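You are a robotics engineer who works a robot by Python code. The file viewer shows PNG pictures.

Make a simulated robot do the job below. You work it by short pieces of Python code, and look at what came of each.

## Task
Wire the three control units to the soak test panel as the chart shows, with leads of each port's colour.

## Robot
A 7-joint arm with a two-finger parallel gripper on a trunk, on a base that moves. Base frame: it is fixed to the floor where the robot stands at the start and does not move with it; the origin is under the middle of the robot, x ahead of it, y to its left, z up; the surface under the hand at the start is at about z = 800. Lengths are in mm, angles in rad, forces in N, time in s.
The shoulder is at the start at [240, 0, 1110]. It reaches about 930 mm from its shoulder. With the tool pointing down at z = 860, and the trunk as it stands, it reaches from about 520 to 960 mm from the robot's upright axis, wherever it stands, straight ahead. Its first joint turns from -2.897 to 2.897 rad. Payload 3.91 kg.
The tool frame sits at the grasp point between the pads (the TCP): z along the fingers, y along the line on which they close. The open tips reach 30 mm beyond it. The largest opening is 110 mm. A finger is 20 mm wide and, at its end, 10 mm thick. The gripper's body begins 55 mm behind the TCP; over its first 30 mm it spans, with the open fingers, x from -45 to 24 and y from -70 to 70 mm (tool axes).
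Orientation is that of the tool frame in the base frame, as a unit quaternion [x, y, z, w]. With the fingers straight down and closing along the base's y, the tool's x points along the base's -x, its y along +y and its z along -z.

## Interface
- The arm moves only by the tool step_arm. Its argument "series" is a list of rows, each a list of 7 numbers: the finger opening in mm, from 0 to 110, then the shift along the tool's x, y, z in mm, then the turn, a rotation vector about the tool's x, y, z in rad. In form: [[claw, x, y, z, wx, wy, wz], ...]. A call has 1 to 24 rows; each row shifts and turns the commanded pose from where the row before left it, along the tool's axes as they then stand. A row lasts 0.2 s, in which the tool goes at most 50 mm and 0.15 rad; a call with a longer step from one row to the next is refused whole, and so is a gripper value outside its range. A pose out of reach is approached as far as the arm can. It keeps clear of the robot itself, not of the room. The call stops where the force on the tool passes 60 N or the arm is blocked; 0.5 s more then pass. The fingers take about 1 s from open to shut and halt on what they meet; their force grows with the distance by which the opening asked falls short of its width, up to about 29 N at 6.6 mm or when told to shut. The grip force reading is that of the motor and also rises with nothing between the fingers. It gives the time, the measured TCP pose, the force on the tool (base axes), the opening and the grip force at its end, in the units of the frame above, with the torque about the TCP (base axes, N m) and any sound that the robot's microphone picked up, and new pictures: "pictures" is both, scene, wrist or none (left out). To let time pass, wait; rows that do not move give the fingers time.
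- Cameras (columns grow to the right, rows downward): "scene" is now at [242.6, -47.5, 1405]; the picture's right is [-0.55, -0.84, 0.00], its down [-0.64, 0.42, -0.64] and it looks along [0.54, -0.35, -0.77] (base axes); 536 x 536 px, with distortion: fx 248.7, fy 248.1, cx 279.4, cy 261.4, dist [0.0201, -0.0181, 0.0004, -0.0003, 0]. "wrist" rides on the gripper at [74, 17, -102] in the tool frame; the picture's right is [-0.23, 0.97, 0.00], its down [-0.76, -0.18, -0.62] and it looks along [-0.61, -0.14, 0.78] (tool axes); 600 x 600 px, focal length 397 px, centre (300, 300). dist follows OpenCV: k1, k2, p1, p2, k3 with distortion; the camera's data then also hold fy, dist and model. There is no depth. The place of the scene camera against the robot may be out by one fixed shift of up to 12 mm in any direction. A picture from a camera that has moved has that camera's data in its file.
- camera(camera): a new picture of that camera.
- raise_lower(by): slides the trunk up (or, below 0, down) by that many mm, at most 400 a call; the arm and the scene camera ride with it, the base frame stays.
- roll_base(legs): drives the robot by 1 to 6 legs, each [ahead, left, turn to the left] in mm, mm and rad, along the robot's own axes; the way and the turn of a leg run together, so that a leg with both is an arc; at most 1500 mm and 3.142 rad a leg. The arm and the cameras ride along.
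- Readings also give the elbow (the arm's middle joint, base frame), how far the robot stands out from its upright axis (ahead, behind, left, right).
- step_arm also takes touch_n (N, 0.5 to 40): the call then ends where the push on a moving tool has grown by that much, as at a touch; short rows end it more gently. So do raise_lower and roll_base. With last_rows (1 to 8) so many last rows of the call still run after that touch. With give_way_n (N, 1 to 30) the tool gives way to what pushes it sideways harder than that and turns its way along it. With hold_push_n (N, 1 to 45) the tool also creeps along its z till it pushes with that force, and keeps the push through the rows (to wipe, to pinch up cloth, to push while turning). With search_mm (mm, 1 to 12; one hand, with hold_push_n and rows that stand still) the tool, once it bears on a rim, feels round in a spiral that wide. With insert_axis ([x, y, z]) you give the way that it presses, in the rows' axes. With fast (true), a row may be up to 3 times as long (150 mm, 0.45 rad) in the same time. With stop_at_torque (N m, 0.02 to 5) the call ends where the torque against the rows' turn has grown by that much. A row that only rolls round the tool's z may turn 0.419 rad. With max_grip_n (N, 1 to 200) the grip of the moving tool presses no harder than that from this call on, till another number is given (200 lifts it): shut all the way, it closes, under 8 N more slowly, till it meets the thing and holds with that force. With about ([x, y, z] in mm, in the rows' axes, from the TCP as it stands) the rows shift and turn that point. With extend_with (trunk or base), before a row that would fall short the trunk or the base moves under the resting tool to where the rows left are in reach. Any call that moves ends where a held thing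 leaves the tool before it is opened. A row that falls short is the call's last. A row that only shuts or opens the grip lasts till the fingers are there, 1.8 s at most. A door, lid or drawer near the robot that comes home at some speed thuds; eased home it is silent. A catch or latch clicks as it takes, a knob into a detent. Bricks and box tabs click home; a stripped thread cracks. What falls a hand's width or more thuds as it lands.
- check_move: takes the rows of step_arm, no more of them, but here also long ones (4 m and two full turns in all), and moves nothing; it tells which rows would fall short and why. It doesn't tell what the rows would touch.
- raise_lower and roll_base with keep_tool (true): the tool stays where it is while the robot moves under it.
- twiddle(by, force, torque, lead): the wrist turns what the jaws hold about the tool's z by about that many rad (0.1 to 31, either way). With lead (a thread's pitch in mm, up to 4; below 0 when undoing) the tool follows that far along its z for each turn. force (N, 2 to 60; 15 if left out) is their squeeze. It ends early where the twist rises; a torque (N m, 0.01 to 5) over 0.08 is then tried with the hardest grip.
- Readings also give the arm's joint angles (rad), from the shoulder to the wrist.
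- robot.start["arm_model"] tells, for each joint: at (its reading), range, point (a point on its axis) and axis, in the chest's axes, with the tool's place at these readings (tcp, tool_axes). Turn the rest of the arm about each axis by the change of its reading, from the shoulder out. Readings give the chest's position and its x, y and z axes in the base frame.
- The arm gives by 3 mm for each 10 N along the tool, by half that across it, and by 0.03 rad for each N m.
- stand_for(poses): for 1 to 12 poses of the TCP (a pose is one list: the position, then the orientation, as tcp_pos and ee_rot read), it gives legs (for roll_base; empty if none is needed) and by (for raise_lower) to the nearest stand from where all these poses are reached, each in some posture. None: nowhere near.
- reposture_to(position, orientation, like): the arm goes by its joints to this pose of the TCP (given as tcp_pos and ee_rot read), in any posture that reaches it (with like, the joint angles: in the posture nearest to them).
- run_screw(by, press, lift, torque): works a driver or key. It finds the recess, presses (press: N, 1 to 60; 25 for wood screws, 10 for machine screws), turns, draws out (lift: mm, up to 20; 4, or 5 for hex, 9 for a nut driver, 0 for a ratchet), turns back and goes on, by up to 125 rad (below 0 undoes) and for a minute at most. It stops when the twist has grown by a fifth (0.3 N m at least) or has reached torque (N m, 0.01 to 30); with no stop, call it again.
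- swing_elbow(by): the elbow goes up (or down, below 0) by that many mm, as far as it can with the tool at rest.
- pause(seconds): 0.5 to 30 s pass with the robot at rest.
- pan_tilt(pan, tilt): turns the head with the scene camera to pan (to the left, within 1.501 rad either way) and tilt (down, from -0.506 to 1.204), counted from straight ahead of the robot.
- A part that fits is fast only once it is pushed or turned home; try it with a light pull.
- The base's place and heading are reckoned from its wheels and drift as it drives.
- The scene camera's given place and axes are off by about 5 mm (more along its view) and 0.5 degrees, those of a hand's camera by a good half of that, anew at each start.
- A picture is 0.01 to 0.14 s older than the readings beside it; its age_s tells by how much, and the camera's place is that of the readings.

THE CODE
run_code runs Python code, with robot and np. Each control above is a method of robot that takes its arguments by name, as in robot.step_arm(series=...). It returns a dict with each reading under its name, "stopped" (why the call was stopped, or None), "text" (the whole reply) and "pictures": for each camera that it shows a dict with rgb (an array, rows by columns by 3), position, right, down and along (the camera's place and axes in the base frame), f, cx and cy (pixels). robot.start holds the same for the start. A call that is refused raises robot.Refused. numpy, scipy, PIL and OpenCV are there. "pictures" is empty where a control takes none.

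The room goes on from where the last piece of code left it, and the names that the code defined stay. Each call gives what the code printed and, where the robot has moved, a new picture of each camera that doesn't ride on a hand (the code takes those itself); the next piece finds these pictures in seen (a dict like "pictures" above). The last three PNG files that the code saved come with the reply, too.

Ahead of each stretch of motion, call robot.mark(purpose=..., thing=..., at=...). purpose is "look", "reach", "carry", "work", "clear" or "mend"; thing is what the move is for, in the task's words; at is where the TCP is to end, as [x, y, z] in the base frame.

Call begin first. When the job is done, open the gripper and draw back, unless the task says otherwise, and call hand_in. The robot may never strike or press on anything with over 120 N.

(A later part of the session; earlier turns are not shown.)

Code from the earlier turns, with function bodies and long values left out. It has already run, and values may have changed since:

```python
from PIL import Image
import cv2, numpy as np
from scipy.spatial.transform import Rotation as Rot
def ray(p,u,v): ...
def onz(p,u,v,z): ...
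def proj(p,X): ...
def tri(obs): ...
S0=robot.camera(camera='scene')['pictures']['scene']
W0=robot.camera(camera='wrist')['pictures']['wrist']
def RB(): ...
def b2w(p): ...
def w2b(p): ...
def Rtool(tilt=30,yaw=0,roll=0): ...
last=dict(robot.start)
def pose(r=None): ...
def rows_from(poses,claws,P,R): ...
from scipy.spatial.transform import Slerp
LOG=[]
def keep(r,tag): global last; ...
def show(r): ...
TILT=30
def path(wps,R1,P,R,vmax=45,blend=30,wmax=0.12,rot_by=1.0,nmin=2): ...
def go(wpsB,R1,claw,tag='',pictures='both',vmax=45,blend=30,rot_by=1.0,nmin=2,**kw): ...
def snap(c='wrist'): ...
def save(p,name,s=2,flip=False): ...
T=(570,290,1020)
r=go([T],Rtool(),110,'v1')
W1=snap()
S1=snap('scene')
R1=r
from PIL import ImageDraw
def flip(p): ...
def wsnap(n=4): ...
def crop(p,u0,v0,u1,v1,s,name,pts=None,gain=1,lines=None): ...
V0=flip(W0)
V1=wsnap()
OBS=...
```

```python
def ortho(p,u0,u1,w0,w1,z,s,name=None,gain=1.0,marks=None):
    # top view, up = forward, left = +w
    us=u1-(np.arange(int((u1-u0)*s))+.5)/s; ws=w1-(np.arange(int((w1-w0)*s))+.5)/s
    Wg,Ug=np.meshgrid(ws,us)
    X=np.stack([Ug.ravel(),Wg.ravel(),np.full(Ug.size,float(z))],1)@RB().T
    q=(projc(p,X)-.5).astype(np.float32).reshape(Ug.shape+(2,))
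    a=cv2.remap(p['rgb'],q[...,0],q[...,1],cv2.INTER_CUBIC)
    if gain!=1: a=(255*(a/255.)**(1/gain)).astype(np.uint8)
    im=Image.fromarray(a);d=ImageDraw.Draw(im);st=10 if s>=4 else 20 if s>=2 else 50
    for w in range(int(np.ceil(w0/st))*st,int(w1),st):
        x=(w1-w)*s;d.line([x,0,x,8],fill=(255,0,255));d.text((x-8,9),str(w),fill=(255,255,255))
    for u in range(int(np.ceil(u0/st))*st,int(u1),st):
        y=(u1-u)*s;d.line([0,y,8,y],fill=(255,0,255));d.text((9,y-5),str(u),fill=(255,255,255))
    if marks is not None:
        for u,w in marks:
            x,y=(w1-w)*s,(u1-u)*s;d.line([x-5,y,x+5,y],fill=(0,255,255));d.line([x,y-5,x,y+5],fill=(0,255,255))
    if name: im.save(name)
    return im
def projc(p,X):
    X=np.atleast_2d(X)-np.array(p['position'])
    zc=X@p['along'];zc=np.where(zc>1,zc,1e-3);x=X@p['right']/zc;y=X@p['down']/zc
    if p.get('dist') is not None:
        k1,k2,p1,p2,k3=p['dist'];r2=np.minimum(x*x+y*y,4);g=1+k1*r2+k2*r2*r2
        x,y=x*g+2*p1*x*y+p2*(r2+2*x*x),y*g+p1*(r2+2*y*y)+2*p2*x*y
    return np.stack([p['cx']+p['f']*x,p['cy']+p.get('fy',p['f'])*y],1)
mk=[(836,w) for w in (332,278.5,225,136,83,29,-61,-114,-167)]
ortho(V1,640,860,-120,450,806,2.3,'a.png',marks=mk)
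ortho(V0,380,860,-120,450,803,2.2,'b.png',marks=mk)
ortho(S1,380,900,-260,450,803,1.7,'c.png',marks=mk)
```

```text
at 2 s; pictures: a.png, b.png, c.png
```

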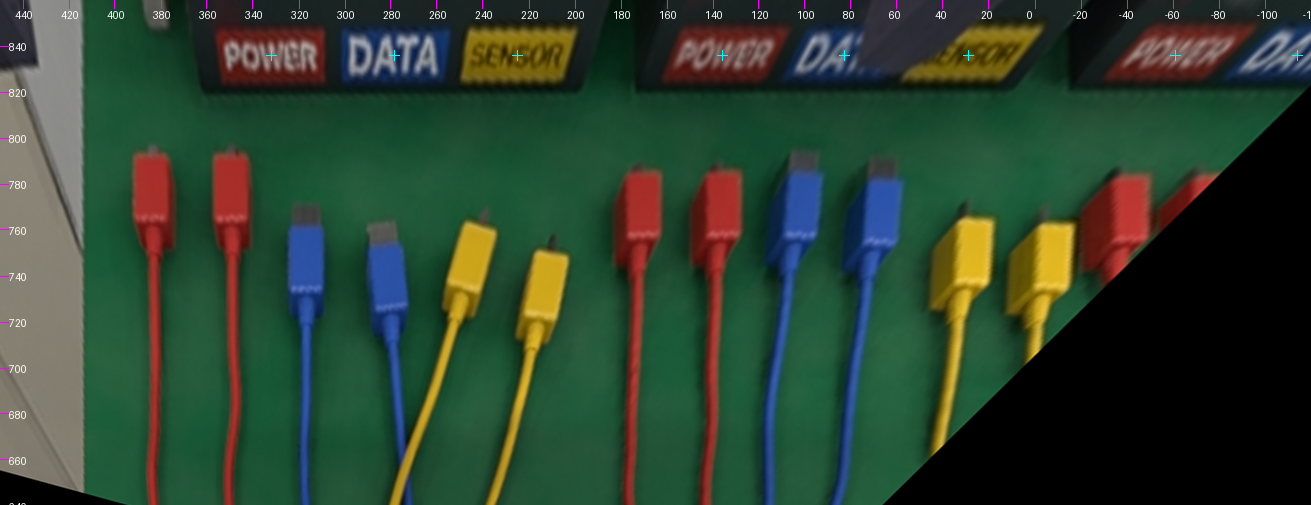

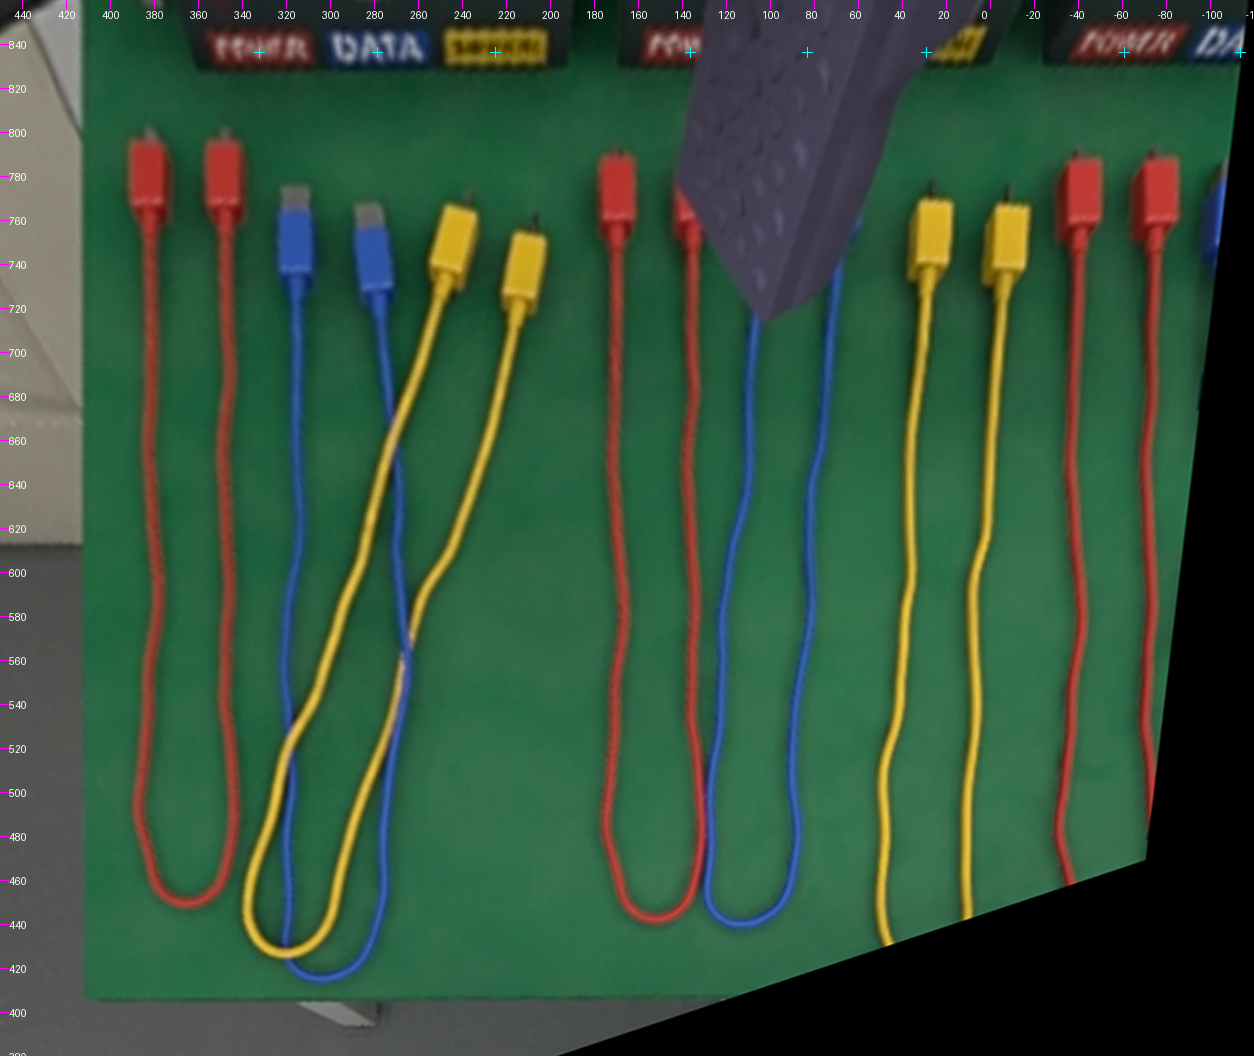

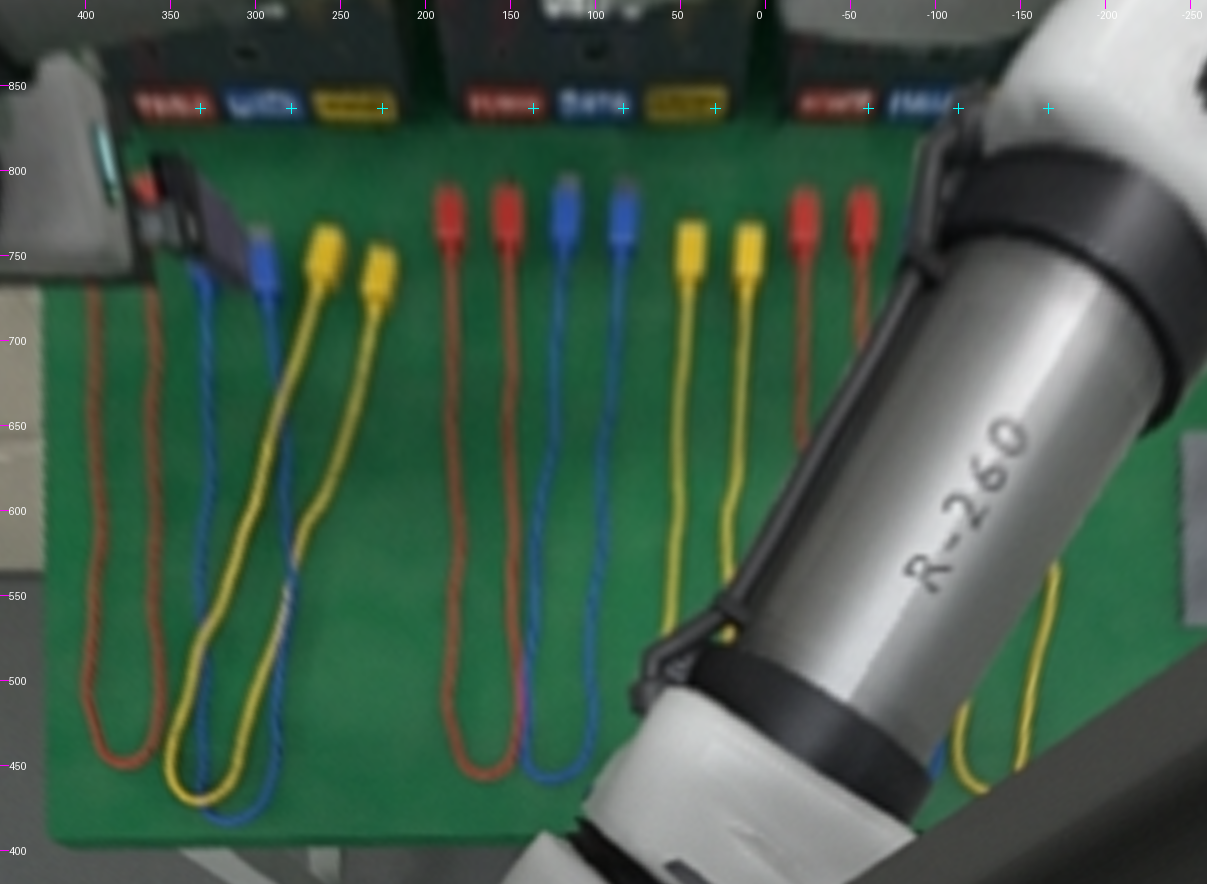

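```python
def toolpts(p,pts): return projc(p,p['P']+np.array(pts,float)@p['R'].T)
pts=[(sx*10,sy*55.1,30) for sx in(-1,1) for sy in(-1,1)]+[(sx*10,sy*65.1,30) for sx in(1,) for sy in(-1,1)]
q=toolpts(V1,pts);print(q)
print(V1['R'].T@(V1['position']-V1['P']),V0['R'].T@(V0['position']-V0['P']))
np.set_printoptions(precision=4)
print(V1['R'].T@np.stack([V1['right'],V1['down'],V1['along']],1));print(V0['R'].T@np.stack([V0['right'],V0['down'],V0['along']],1))
np.set_printoptions(precision=2)
crop(V1,20,270,180,450,6,'a.png',pts=q,gain=1.5)
crop(V1,400,200,580,380,6,'b.png',pts=q,gain=1.5)
```

```text
[[426.05 314.69]
 [153.79 368.78]
 [447.87 355.53]
 [153.92 418.89]
 [471.69 350.4 ]
 [124.02 425.34]]
[  73.39   17.24 -102.78] [  71.6    17.6  -102.44]
[[ 0.2261  0.7618 -0.6071]
 [-0.9741  0.1798 -0.1368]
 [ 0.005   0.6223  0.7828]]
[[ 0.2265  0.7633 -0.6049]
 [-0.974   0.1767 -0.1418]
 [-0.0014  0.6214  0.7835]]
at 2 s; pictures: a.png, b.png
```

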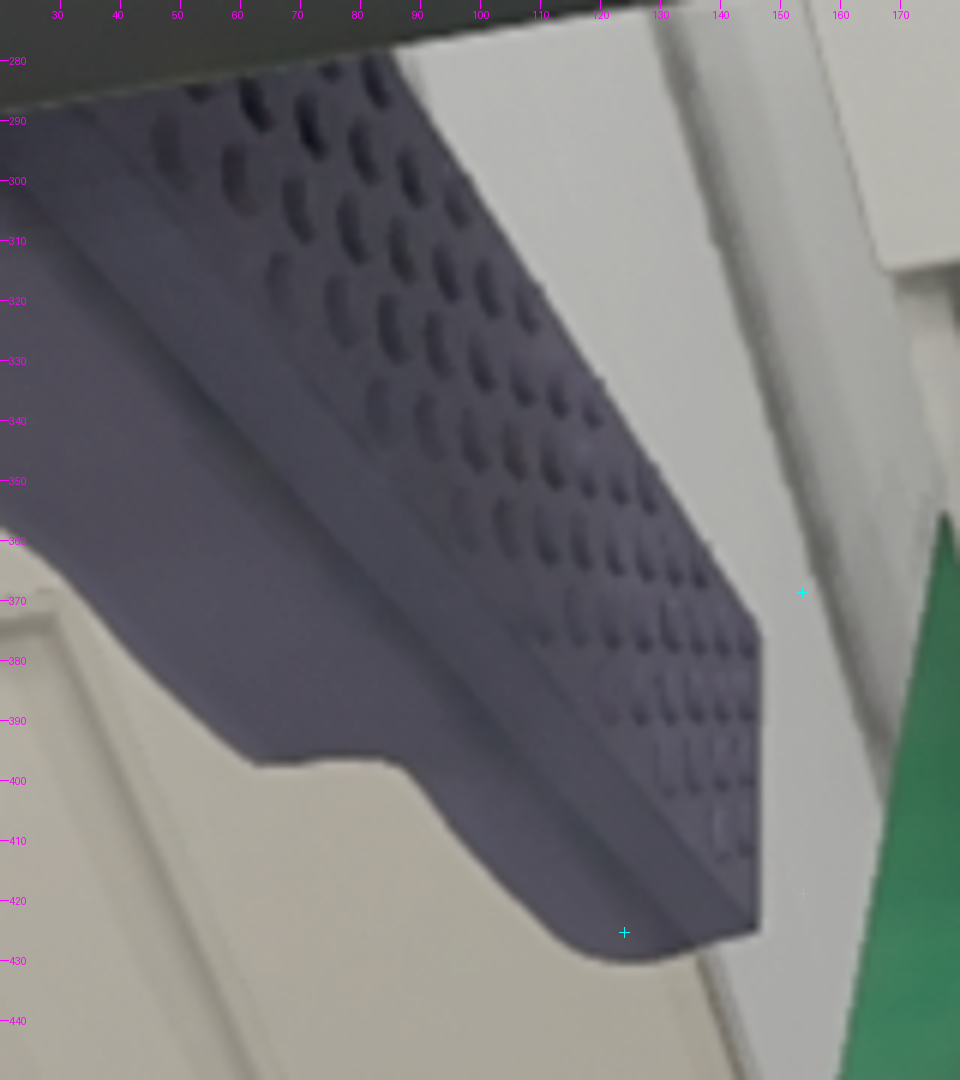

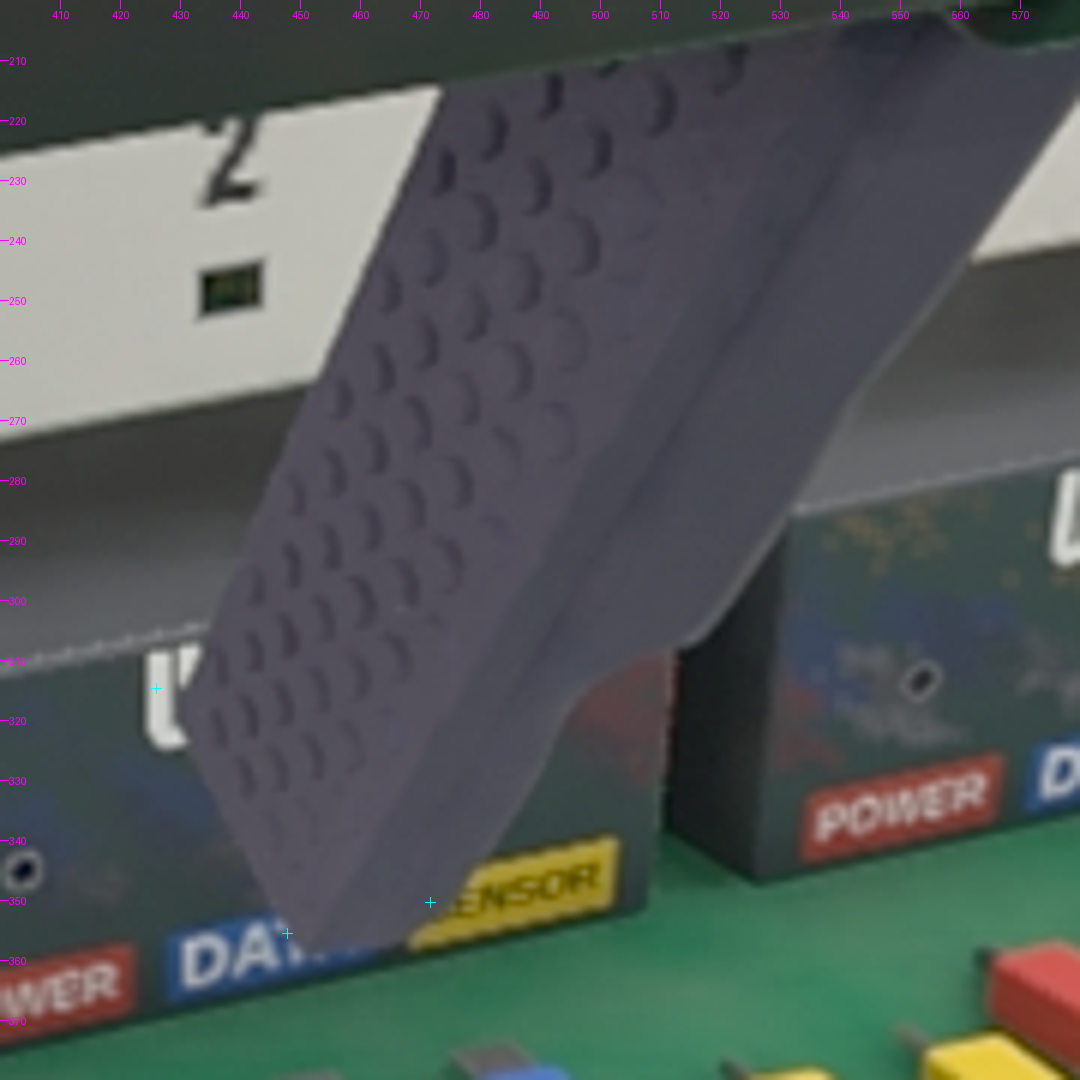

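```python
np.set_printoptions(precision=4)
for p in (S0,S1,robot.start['pictures']['scene'],R1['pictures']['scene'],snap('scene'),R1['pictures']['wrist'],snap(),snap()):
    print(p['position'],p['right'],p['along'],p['age_s'])
r=robot.camera(camera='wrist');print(r['text']);print(r.keys())
np.set_printoptions(precision=2)
am=robot.start['arm_model']
def fk(q,chest):
    M=np.eye(4);pts=[]
    for i in range(7):
        a=np.array(am['axis'][i]);a=a/np.linalg.norm(a);p=np.array(am['point'][i]);Ri=Rot.from_rotvec(a*(q[i]-am['at'][i])).as_matrix()
        pts.append((M@np.r_[p,1])[:3]+chest)
        Mi=np.eye(4);Mi[:3,:3]=Ri;Mi[:3,3]=p-Ri@p;M=M@Mi
    return (M@np.r_[am['tcp'],1])[:3]+chest,M[:3,:3]@np.array(am['tool_axes']).T,np.array(pts)
print(fk(R1['joint angles'],np.array(R1['chest position'])))
```

```text
[ 242.6  -47.5 1405. ] [-0.5476 -0.8367  0.    ] [ 0.536  -0.3508 -0.7679] 0.041
[ 242.7  -47.4 1406.5] [-0.5476 -0.8367  0.0001] [ 0.5359 -0.3508 -0.7679] 0.032
[ 242.6  -47.5 1405. ] [-0.5476 -0.8367  0.    ] [ 0.536  -0.3508 -0.7679] 0.041
[ 242.7  -47.4 1406.5] [-0.5476 -0.8367  0.0001] [ 0.5359 -0.3508 -0.7679] 0.032
[ 242.7  -47.4 1406.5] [-0.5476 -0.8367  0.0001] [ 0.5359 -0.3508 -0.7679] 0.032
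[ 548.3   23.7 1071.7] [0.675  0.7285 0.1171] [ 0.709  -0.5963 -0.3767] 0.023
[ 548.3   23.7 1071.7] [0.675  0.7285 0.1171] [ 0.709  -0.5963 -0.3767] 0.023
[ 548.3   23.7 1071.7] [0.675  0.7285 0.1171] [ 0.709  -0.5963 -0.3767] 0.023
taken
dict_keys(['stopped', 'text', 'taken', 'pictures'])
(array([ 636.44,  -50.66, 1020.16]), array([[-0.74,  0.52,  0.43],
       [ 0.45,  0.85, -0.26],
       [-0.5 ,  0.  , -0.87]]), array([[ 239.4 ,    0.1 , 1211.9 ],
       [ 239.4 ,    0.1 , 1111.9 ],
       [ 272.72,  -99.33, 1137.69],
       [ 382.53, -318.88, 1204.81],
       [ 457.18, -224.34, 1209.89],
       [ 549.11,    2.23, 1197.93],
       [ 578.99,  -15.84, 1137.26]]))
at 2 s; pictures: none, as the robot has not moved
```

```python
T=(742,349,870)
robot.mark(purpose='reach',thing='red lead plug for unit A POWER',at=list(b2w(T)))
r=go([T],Rtool(),25,'pre1',pictures='none')
V2=wsnap()
save(V2,'w.png')
print(V2['R'].T@(V2['position']-V2['P']))
```

```text
t 4.2 B [743.11 349.69 870.1 ] rot [0.23 0.08 0.01] F [0.18 0.46 0.1 ] w 24.7 g 0.0 stop None []
[  72.23   17.64 -102.79]
at 4 s; pictures: scene, w.png
```

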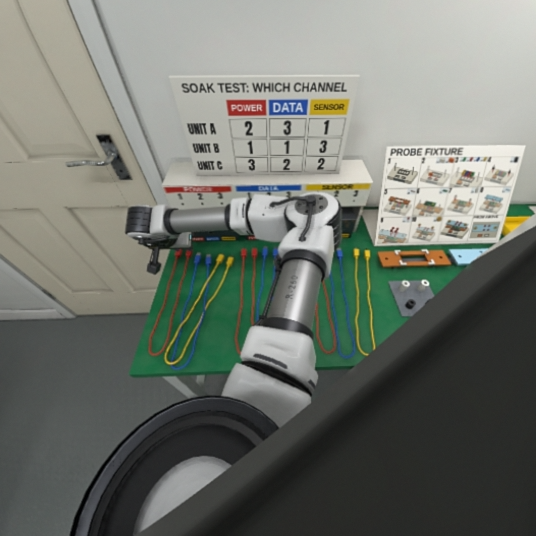

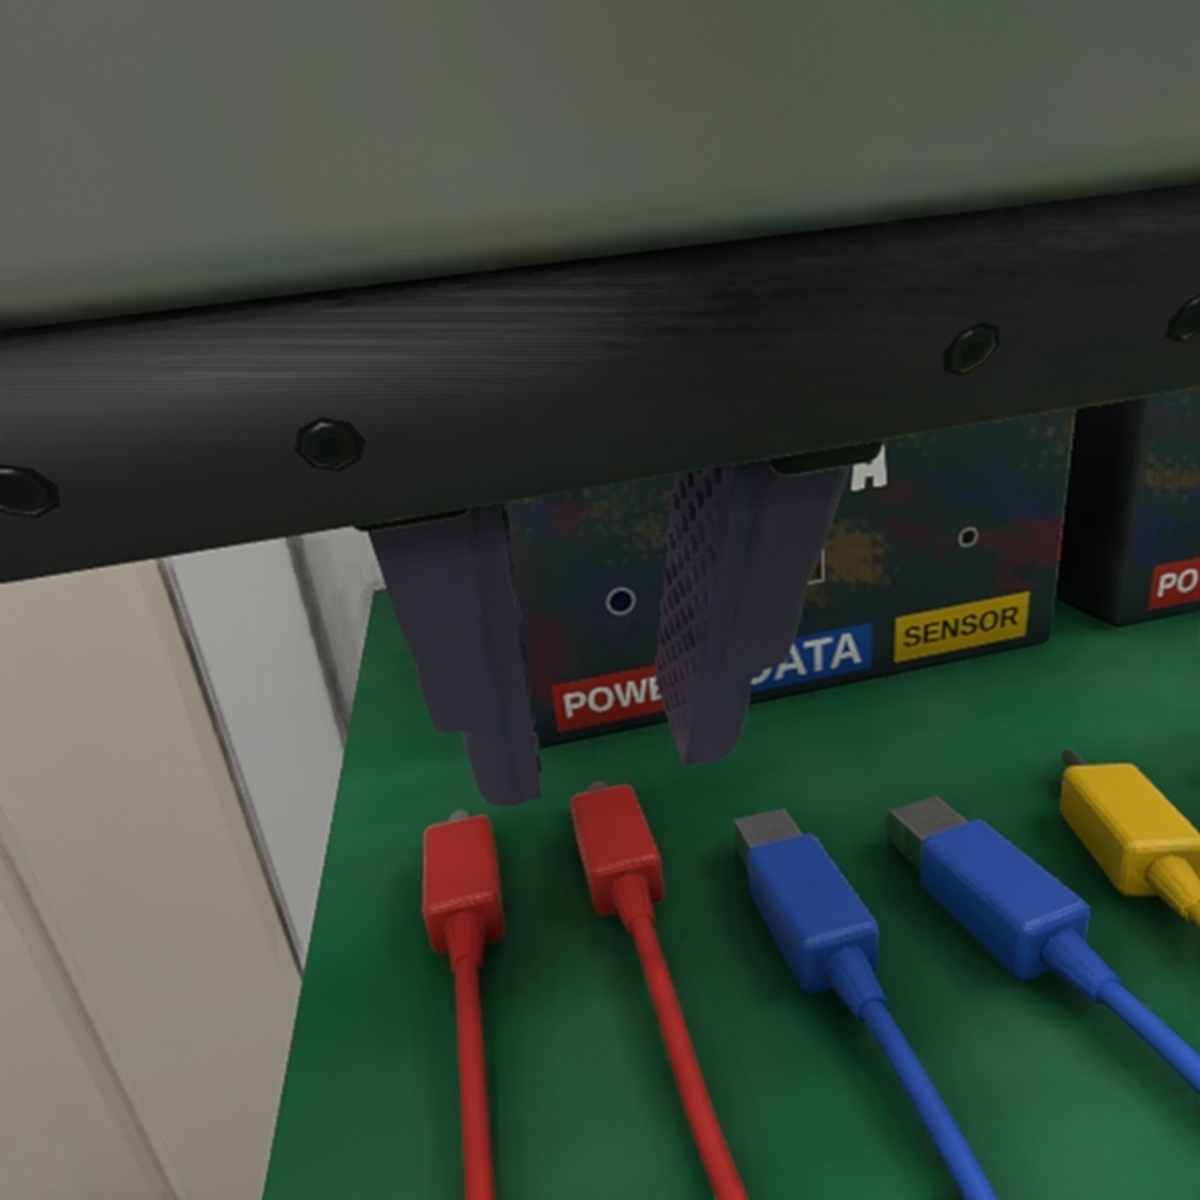

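```python
w=V2['width']/2
q=toolpts(V2,[(sx*10,sy*w,30) for sx in(-1,1) for sy in(-1,1)]+[(10,sy*(w+10),30) for sy in(-1,1)]);print(q)
crop(V2,200,280,390,500,6,'a.png',pts=q,gain=1.5)
crop(V2,390,190,600,400,6,'b.png',gain=1.5)
crop(V2,355,365,600,530,5,'c.png',gain=1.5)
```

```text
[[327.48 338.37]
 [266.33 350.53]
 [342.11 382.92]
 [276.07 397.2 ]
 [367.97 377.33]
 [248.41 403.18]]
at 4 s; pictures: a.png, b.png, c.png
```

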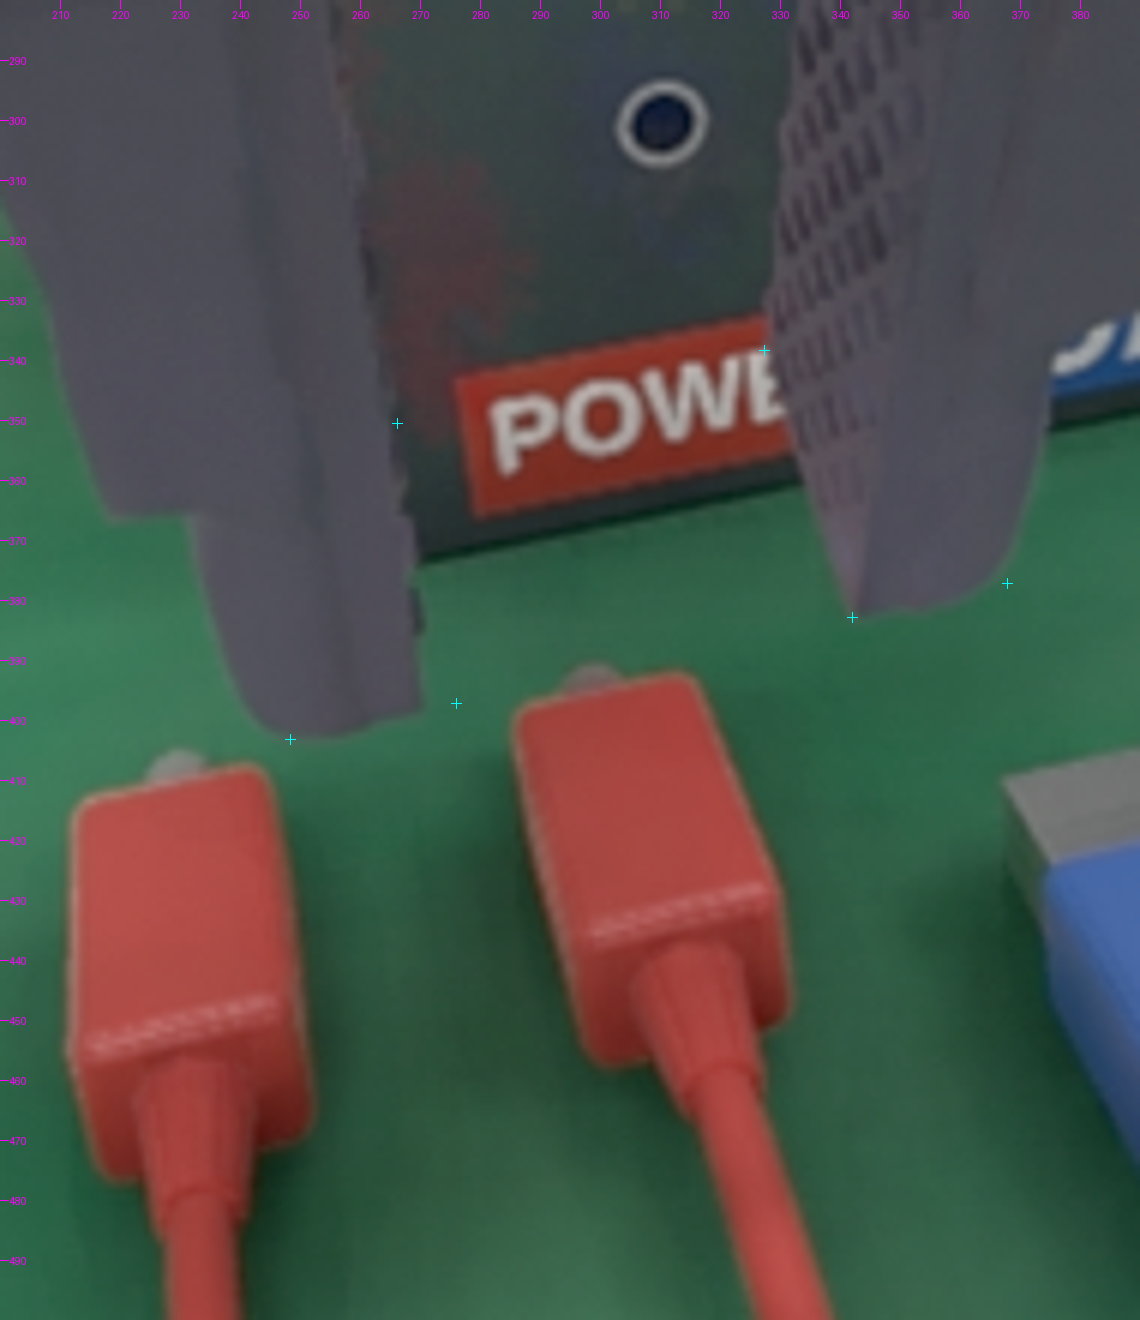

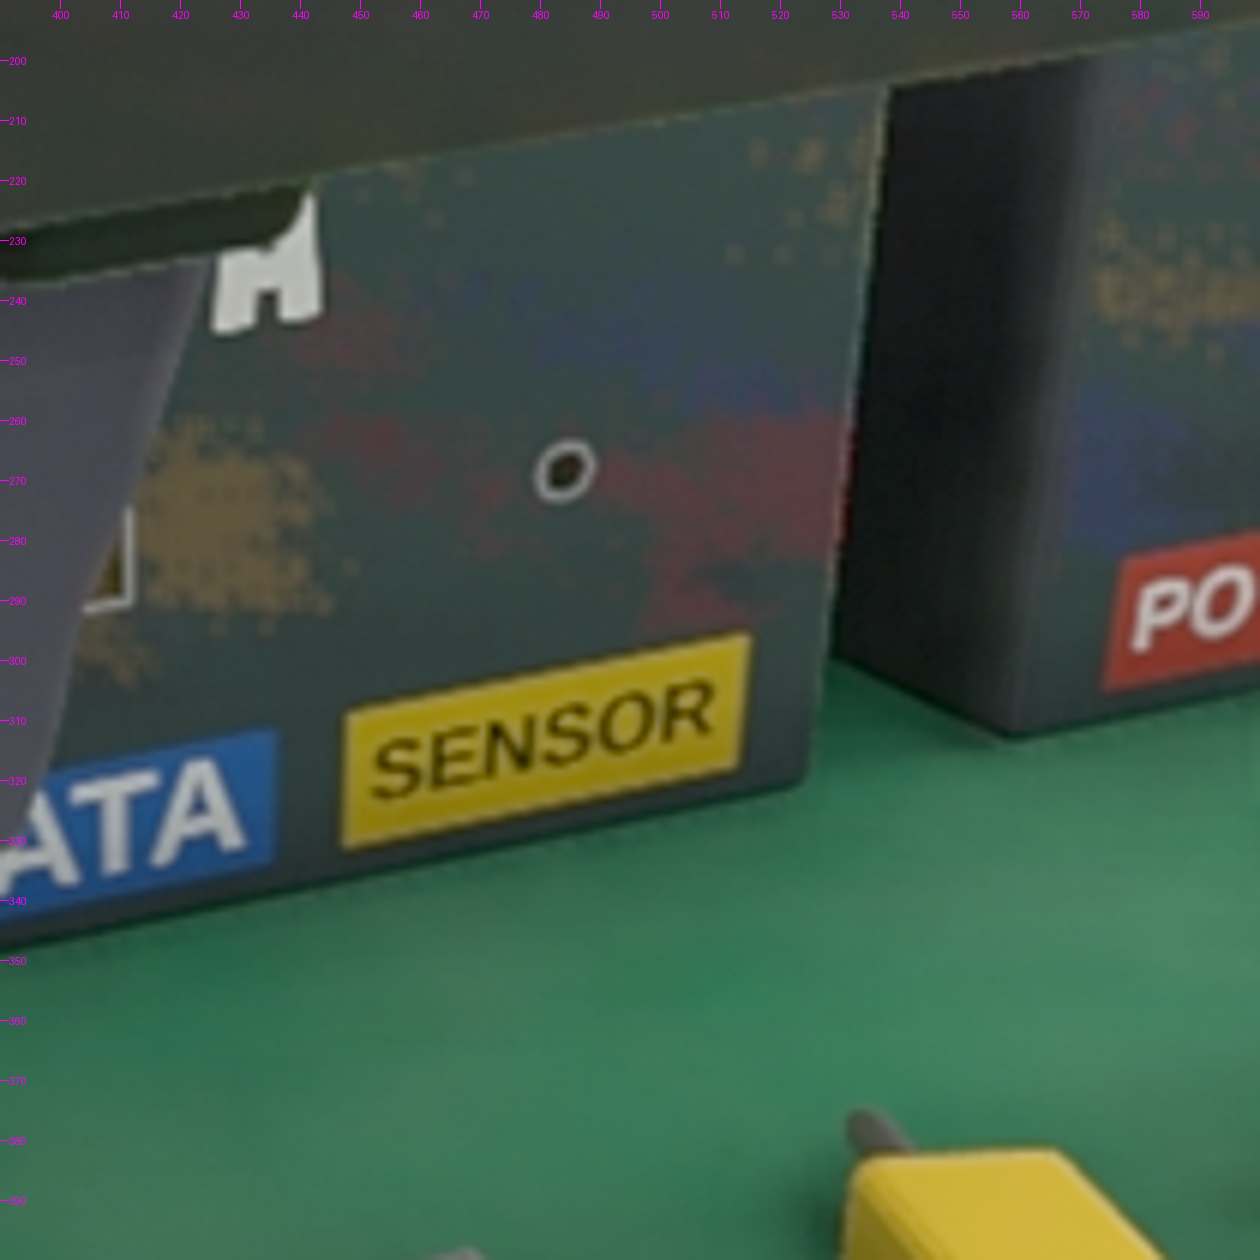

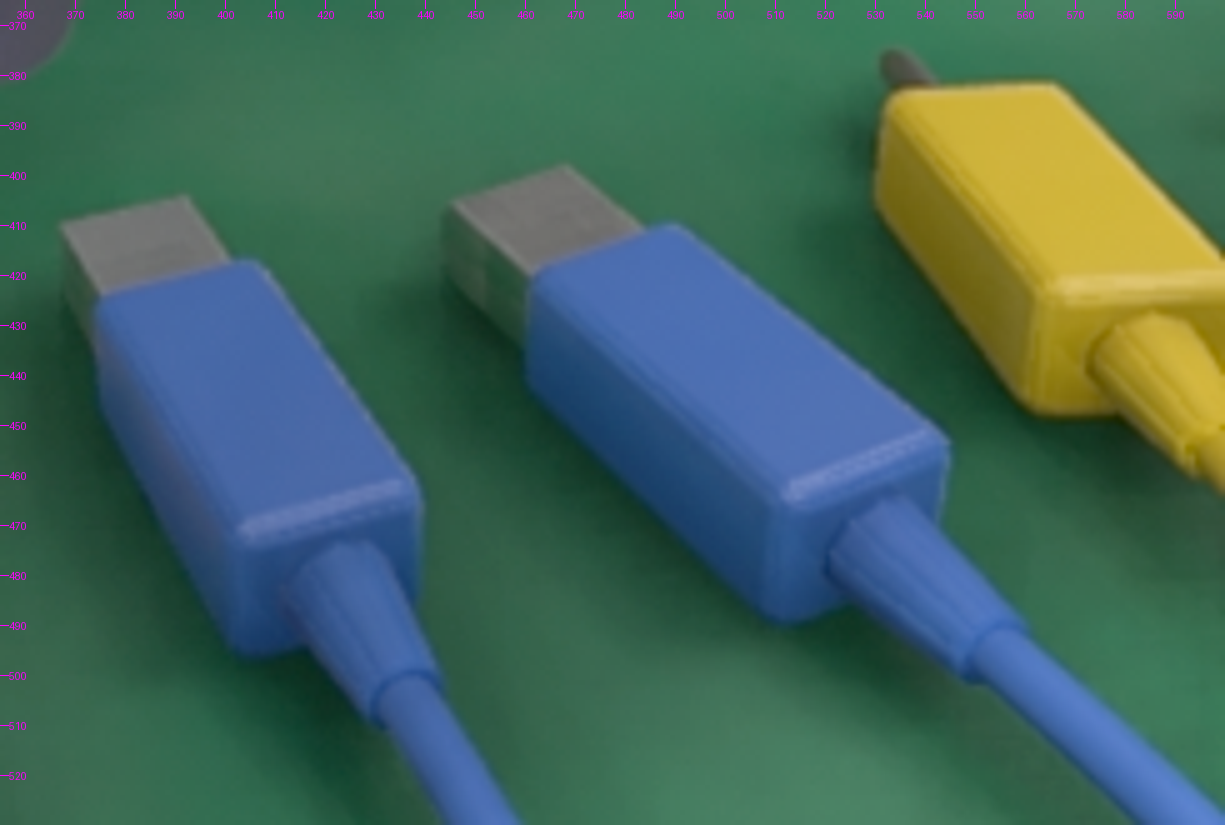

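```python
from scipy.optimize import least_squares
from scipy.spatial import ConvexHull
from scipy.ndimage import map_coordinates, gaussian_filter
OBS['Ap'].append((V2,310.3,300.5));OBS['As'].append((V2,484.2,268.3));OBS['Abr'].append((V2,524.2,320.5));OBS['Bbl'].append((V2,558.7,313.7))
for k in ('Ap','As','Abr','Bbl'):
    X,e=tri(OBS[k]);X2,e2=tri(OBS[k][1:]);print(k,w2b(X),e,w2b(X2),e2)
def score(p,col):
    key='sc'+col
    if key not in p:
        a=p['rgb'].astype(float);r,g,b=a[...,0],a[...,1],a[...,2];s=r+g+b+40
        p[key]={'r':(r-g)/s,'b':(b-(r+g)/2)/s*1.6,'y':(np.minimum(r,g)*.3+r*.7-b)/s}[col]
    return p[key]
SG=np.array([[i,j,k] for i in(-1,1) for j in(-1,1) for k in(-1,1)],float)
def plugR(x): return Rot.from_euler('ZYX',[x[3],x[4],x[5]],degrees=True).as_matrix()
def support(p,x,dims,n,rad=1.5):
    # support distance of the projected rounded box along image normals n
    C=(x[:3]+(SG*(np.array(dims)/2-rad))@plugR(x).T)@RB().T
    q=projc(p,C);rel=C-p['position'];zc=rel@p['along']
    d=(q-[p['cx'],p['cy']])/p['f']
    rr=p['f']*rad/zc[None,:]*np.sqrt(1+(n@d.T)**2)
    return (n@q.T+rr),q,rr
def outline(p,x,dims,rad=1.5,step=2.0):
    _,q,_=support(p,x,dims,np.array([[1.,0]]),rad)
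    h=ConvexHull(q).vertices;out=[]
    for i,j in zip(h,np.roll(h,-1)):
        e=q[j]-q[i];L=np.linalg.norm(e);n=np.array([e[1],-e[0]])/L
        _,_,rr=support(p,x,dims,n[None],rad)
        for t in (np.arange(max(1,int(L/step)))+.5)/max(1,int(L/step)):
            out.append((i,j,q[i]+t*e+n*(rr[0,i]*(1-t)+rr[0,j]*t),n,t))
    return out
def edges(p,x,dims,col,rng,rad=1.5,mask=None,thr=0.05):
    sc=score(p,col);res=[];ts=np.arange(-rng-1.5,rng+1.51,.25)
    for i,j,c,n,t in outline(p,x,dims,rad):
        if not(3<c[0]<597 and 3<c[1]<597): continue
        if mask is not None and not mask(c,i,j): continue
        pts=c[None]+ts[:,None]*n[None]-.5
        v=map_coordinates(sc,[pts[:,1],pts[:,0]],order=1,mode='nearest')
        g=v[:-8]-v[8:];k=np.argmax(g)
        if g[k]<thr*2 or k==0 or k==len(g)-1: continue
        # use the colour mix along the normal for a sub-pixel edge
        lo,hi=max(0,k+4-9),min(len(ts)-1,k+4+9)
        rgb=np.stack([map_coordinates(p['rgb'][...,ch].astype(float),[pts[lo:hi+1,1],pts[lo:hi+1,0]],order=1,mode='nearest') for ch in range(3)],1) if False else None
        w=np.clip(g[max(0,k-4):k+5]-g[k]*.6,0,None);kk=(w*np.arange(max(0,k-4),max(0,k-4)+len(w))).sum()/w.sum()
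        res.append((i,j,c+n*(ts[0]+(kk+4)*.25),t))
    return res
def resid(p,x,dims,E,rad=1.5):
    if not E: return np.zeros(0)
    I=np.array([e[0] for e in E]);J=np.array([e[1] for e in E]);C=np.array([e[2] for e in E]);t=np.array([e[3] for e in E])
    _,q,_=support(p,x,dims,np.array([[1.,0]]),rad)
    e=q[J]-q[I];n=np.stack([e[:,1],-e[:,0]],1)/np.linalg.norm(e,axis=1)[:,None]
    _,_,rr=support(p,x,dims,n,rad);k=np.arange(len(E))
    return ((C-q[I])*n).sum(1)-(rr[k,I]*(1-t)+rr[k,J]*t)
def fit_multi(views,col,x0,d0):
    z=np.r_[x0[:4],d0].astype(float)
    for rng in (5,3,2,2):
        E=[edges(p,np.r_[z[:4],0,0],z[4:],col,rng) for p in views]
        f=lambda z:np.concatenate([resid(p,np.r_[z[:4],0,0],z[4:],e) for p,e in zip(views,E)])
        z=least_squares(f,z,loss='soft_l1',f_scale=.4).x
    return z,[np.median(np.abs(resid(p,np.r_[z[:4],0,0],z[4:],e))).round(2) for p,e in zip(views,E)]
FIT={}
for n,col,x0 in [('rA1','r',(783,383,800,0)),('rA2','r',(783,349,800,0)),('bA1','b',(751,316,800,0)),('bA2','b',(744,281,800,7)),('yA1','y',(751,244,800,-14))]:
    z,e=fit_multi([V0,V1,V2],col,x0,(31,16,14));print(n,z,e,'bottom',z[2]-z[6]/2);FIT[n]=z
L=[[o[2] for o in outline(V2,np.r_[z[:4],0,0],z[4:])] for z in FIT.values()]
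crop(V2,200,360,600,520,3.5,'a.png',lines=L,gain=1.4)
```

```text
Ap [831.24 330.83 839.19] [0.89, 1.51, 0.74] [824.3  331.64 842.52] [0.29, 0.29]
As [828.99 225.76 840.76] [1.01, 1.64, 0.74] [824.67 227.98 842.62] [0.41, 0.41]
Abr [832.83 192.19 798.7 ] [1.27, 1.66, 0.92] [828.17 194.93 801.18] [0.16, 0.16]
Bbl [831.07 168.64 799.9 ] [1.58, 1.39, 1.03] [827.35 170.78 801.48] [0.15, 0.15]
rA1 [774.77 383.16 804.03  -1.09  27.06  15.53  14.  ] [np.float64(0.91), np.float64(0.29), np.float64(0.18)] bottom 797.0314234233882
rA2 [773.27 348.76 805.2    0.13  26.44  15.58  14.32] [np.float64(0.94), np.float64(0.3), np.float64(0.19)] bottom 798.0411646178388
bA1 [742.88 316.23 804.99   0.38  27.48  15.34  13.49] [np.float64(0.8), np.float64(0.51), np.float64(0.18)] bottom 798.2456444814576
bA2 [741.5  280.65 798.12   6.07  27.83  16.24  13.9 ] [np.float64(0.42), np.float64(0.17), np.float64(0.12)] bottom 791.1674765859918
yA1 [751.54 244.07 798.8  -16.72  27.59  17.58  16.34] [np.float64(0.27), np.float64(0.18), np.float64(0.13)] bottom 790.6342008965403
at 4 s; pictures: a.png
```

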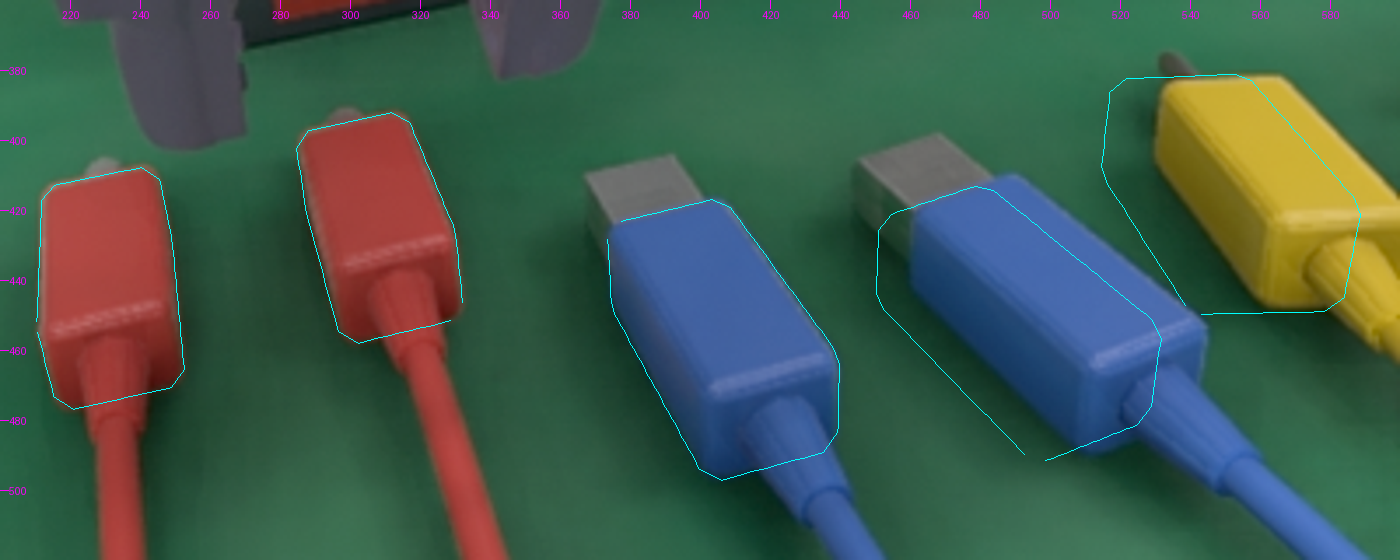

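```python
OBS.update({'ApTL':[(V0,314.3,259.7),(V1,218.2,401.8),(V2,275.8,343.0)],'ApBL':[(V0,313.2,265.7),(V1,220.8,413.6),(V2,278.7,366.3)],
'AsTL':[(V0,372.7,273.2),(V1,311.4,381.2),(V2,447.7,308.8)],'AsTR':[(V0,399.8,279.8),(V1,350,372.4),(V2,515.2,295.3)],
'AsBR':[(V0,398.2,286.2),(V1,350.8,383.8),(V2,513.2,318.2)],'AsBL':[(V0,371.3,279.7),(V1,312.8,393),(V2,446.8,331.8)],
'AdTR':[(V1,305.2,382.8),(V2,436.2,311.3)],'AdBR':[(V1,306.6,394.2),(V2,435.7,333.7)],
'BpTL':[(V1,385.6,365.2),(V2,576.8,283)],'BpBL':[(V1,386.6,376.8),(V2,573.7,305.5)],
's1':[(V0,321.3,292.5),(V1,252.8,439.2),(V2,367.2,409.6)],'s2':[(V0,328.7,294.2),(V1,265.2,437),(V2,392.6,404.2)],
's3':[(V0,338.8,301.2),(V1,287,437.2),(V2,445,405.8)],'s4':[(V0,346.5,301.8),(V1,298.8,434),(V2,468.6,398)]})
VIEWS=[V0,V1,V2]
for v in VIEWS: v['raw']=(np.array(v['position']),np.stack([v['right'],v['down'],v['along']],1))
def orthn(M): U,_,Vt=np.linalg.svd(M);return U@Vt
MT0=np.mean([v['R'].T@(v['raw'][0]-v['P']) for v in VIEWS],0);MR0=orthn(np.mean([v['R'].T@v['raw'][1] for v in VIEWS],0))
print(MT0,MR0)
def setcam(v,c,M):
    v['position']=c;v['right'],v['down'],v['along']=M[:,0],M[:,1],M[:,2]
def bundle(sp=.6,sr=.12,usef=False):
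    keys=list(OBS);nv=len(VIEWS);idx={id(v):i for i,v in enumerate(VIEWS)}
    X0=np.array([tri(OBS[k])[0] for k in keys])
    def cams(z):
        mt=MT0+z[:3];mr=MR0@Rot.from_rotvec(np.radians(z[3:6])).as_matrix();out=[]
        for i,v in enumerate(VIEWS):
            d=z[7+6*i:13+6*i];R=Rot.from_rotvec(np.radians(d[3:])).as_matrix()@v['R'];P=v['P']+d[:3]
            out.append((P+R@mt,R@mr,P,R))
        return mt,mr,out
    def f(z):
        mt,mr,C=cams(z);X=z[7+6*nv:].reshape(-1,3);r=[z[:3]/3,z[3:6]/.35,[z[6]/(3 if usef else .01)]];F=396.6+z[6]
        for i,v in enumerate(VIEWS):
            d=z[7+6*i:13+6*i];r+=[d[:3]/sp,d[3:]/sr]
            c,M,P,R=C[i]
            r+=[(P+R@MT0-v['raw'][0])/sp/1.5,np.degrees(Rot.from_matrix((R@MR0).T@orthn(v['raw'][1])).as_rotvec())/sr]
        for k,x in zip(keys,X):
            for v,a,b in OBS[k]:
                c,M,_,_=C[idx[id(v)]];y=M.T@(x-c);r.append([(300+F*y[0]/y[2]-a)/.4,(300+F*y[1]/y[2]-b)/.4])
        D=dict(zip(keys,X))
        for grp in (['Ap','Ad','As','Bp','Cp'],['ApTL','AsTL','AsTR','AdTR','BpTL'],['ApBL','AsBL','AsBR','AdBR','BpBL'],['s1','s2','s3','s4']):
            zz=np.array([D[k][2] for k in grp]);r.append((zz-zz.mean())/.15)
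        return np.concatenate([np.ravel(a) for a in r])
    s=least_squares(f,np.r_[np.zeros(7+6*nv),X0.ravel()],loss='soft_l1',f_scale=2)
    z=s.x;mt,mr,C=cams(z);cov=np.linalg.inv(s.jac.T@s.jac)
    print('cost',s.cost,'mount',z[:7],'sd',np.sqrt(np.diag(cov))[:7])
    for i,v in enumerate(VIEWS): setcam(v,C[i][0],C[i][1]);print(i,z[7+6*i:13+6*i])
    return mt,mr,dict(zip(keys,z[7+6*nv:].reshape(-1,3)))
MT,MR,LM=bundle(usef=True)
MT,MR,LM=bundle()
for k,x in LM.items(): print(k,w2b(x))
```

```text
[  72.41   17.49 -102.67] [[ 0.23  0.76 -0.61]
 [-0.97  0.18 -0.14]
 [ 0.    0.62  0.78]]
cost 19.203896688407134 mount [-3.55 -0.6   0.23 -0.22 -0.02 -0.05 -1.23] sd [2.51 2.55 2.61 0.15 0.15 0.18 2.11]
0 [ 0.22  0.02 -0.25 -0.09  0.13  0.04]
1 [-0.37  0.24  0.15  0.07 -0.08  0.01]
2 [ 0.14 -0.14 -0.02 -0.03 -0.07 -0.  ]
cost 19.375475304733627 mount [-3.05 -0.86 -0.08 -0.24 -0.03 -0.08 -0.  ] sd [2.3  2.52 2.55 0.15 0.15 0.17 0.01]
0 [ 0.24  0.   -0.23 -0.1   0.12  0.05]
1 [-0.36  0.32  0.13  0.07 -0.08  0.02]
2 [ 0.12 -0.2  -0.02 -0.03 -0.07 -0.01]
Ap [827.52 330.78 842.46]
Ad [827.75 278.62 842.48]
As [828.07 226.66 842.5 ]
Abl [828.13 361.93 802.13]
Abr [831.29 193.44 800.91]
Atr [829.28 194.46 884.89]
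Bbl [829.9  169.79 801.66]
Btl [829.71 170.   884.19]
D1 [848.39 144.79 942.75]
Bp [828.51 138.79 842.48]
Cp [829.75 -54.73 842.46]
Cbl [831.05 -23.33 801.59]
legr [856.61 376.61 802.43]
ApTL [827.25 352.75 821.13]
ApBL [827.24 353.14 805.94]
AsTL [828.22 248.96 821.16]
AsTR [828.96 203.68 821.12]
AsBR [828.5  203.79 805.89]
AsBL [827.77 249.22 805.94]
AdTR [827.97 256.34 821.12]
AdBR [828.25 256.23 805.93]
BpTL [828.88 160.83 821.17]
BpBL [828.5  160.69 805.92]
s1 [768.74 321.67 811.02]
s2 [768.56 309.8  810.98]
s3 [760.19 289.5  811.01]
s4 [761.58 277.5  811.01]
at 4 s; pictures: none, as the robot has not moved
```

```python
FO=[((-10,-1,110.2),(430.5,316.5)),((10,-1,110.2),(450,357)),((-10,1,110.2),(146.7,375)),((10,1,110.2),(146.5,425)),((10,-1,24.7),(342.3,382.3)),((10,1,24.7),(270.5,398.3))]
def ff(z):
    r=[]
    for (x,s,w),uv in FO:
        y=MR.T@(np.array([x*z[4]/10,s*(w*z[5]+z[3])/2,30])-z[:3]);r+=list(300+396.6*y[:2]/y[2]-uv)
    return np.r_[r,(z[:3]-MT0)/6,(z[4]-10)/1,(z[5]-1)/.005]
s=least_squares(ff,np.r_[MT,0,10,1]);print(s.x,s.fun,MT,MT0)
print(np.sqrt(np.diag(np.linalg.inv(s.jac.T@s.jac)))*.5)
FIT={}
for n,col,x0 in [('rA1','r',(772,383,808,0)),('rA2','r',(772,349,808,0)),('bA1','b',(742,316,808,0)),('bA2','b',(734,281,808,7)),('yA1','y',(742,245,809,-14))]:
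    z,e=fit_multi([V0,V1,V2],col,x0,(28,16,14));print(n,z,e,'bottom',z[2]-z[6]/2);FIT[n]=z
L=[[o[2] for o in outline(V2,np.r_[z[:4],0,0],z[4:])] for z in FIT.values()]
crop(V2,200,360,600,520,3.5,'a.png',lines=L,gain=1.4)
```

```text
[  70.38   16.36 -101.32    1.82    9.67    1.  ] [-0.94  1.56  1.21  1.64 -0.11 -0.95 -0.4  -0.81  0.22 -0.31 -0.01 -0.84 -0.34 -0.19  0.23 -0.33  0.06] [  69.35   16.64 -102.75] [  72.41   17.49 -102.67]
[0.31 0.1  0.57 0.33 0.1  0.  ]
rA1 [774.2  381.98 806.48  -1.06  26.58  15.28  13.74] [np.float64(0.18), np.float64(0.19), np.float64(0.17)] bottom 799.6120281200195
rA2 [773.6  348.06 806.97   0.05  26.48  15.46  13.83] [np.float64(0.24), np.float64(0.32), np.float64(0.17)] bottom 800.0563395612279
bA1 [743.61 315.85 806.88   0.47  27.14  15.21  13.31] [np.float64(0.6), np.float64(0.52), np.float64(0.17)] bottom 800.2261709671609
bA2 [736.03 280.6  806.87   6.97  27.46  15.22  13.13] [np.float64(0.98), np.float64(0.34), np.float64(0.11)] bottom 800.3086295335451
yA1 [744.29 244.99 807.27 -16.2   28.93  15.92  12.9 ] [np.float64(0.8), np.float64(0.52), np.float64(0.22)] bottom 800.8252553086205
at 4 s; pictures: a.png
```

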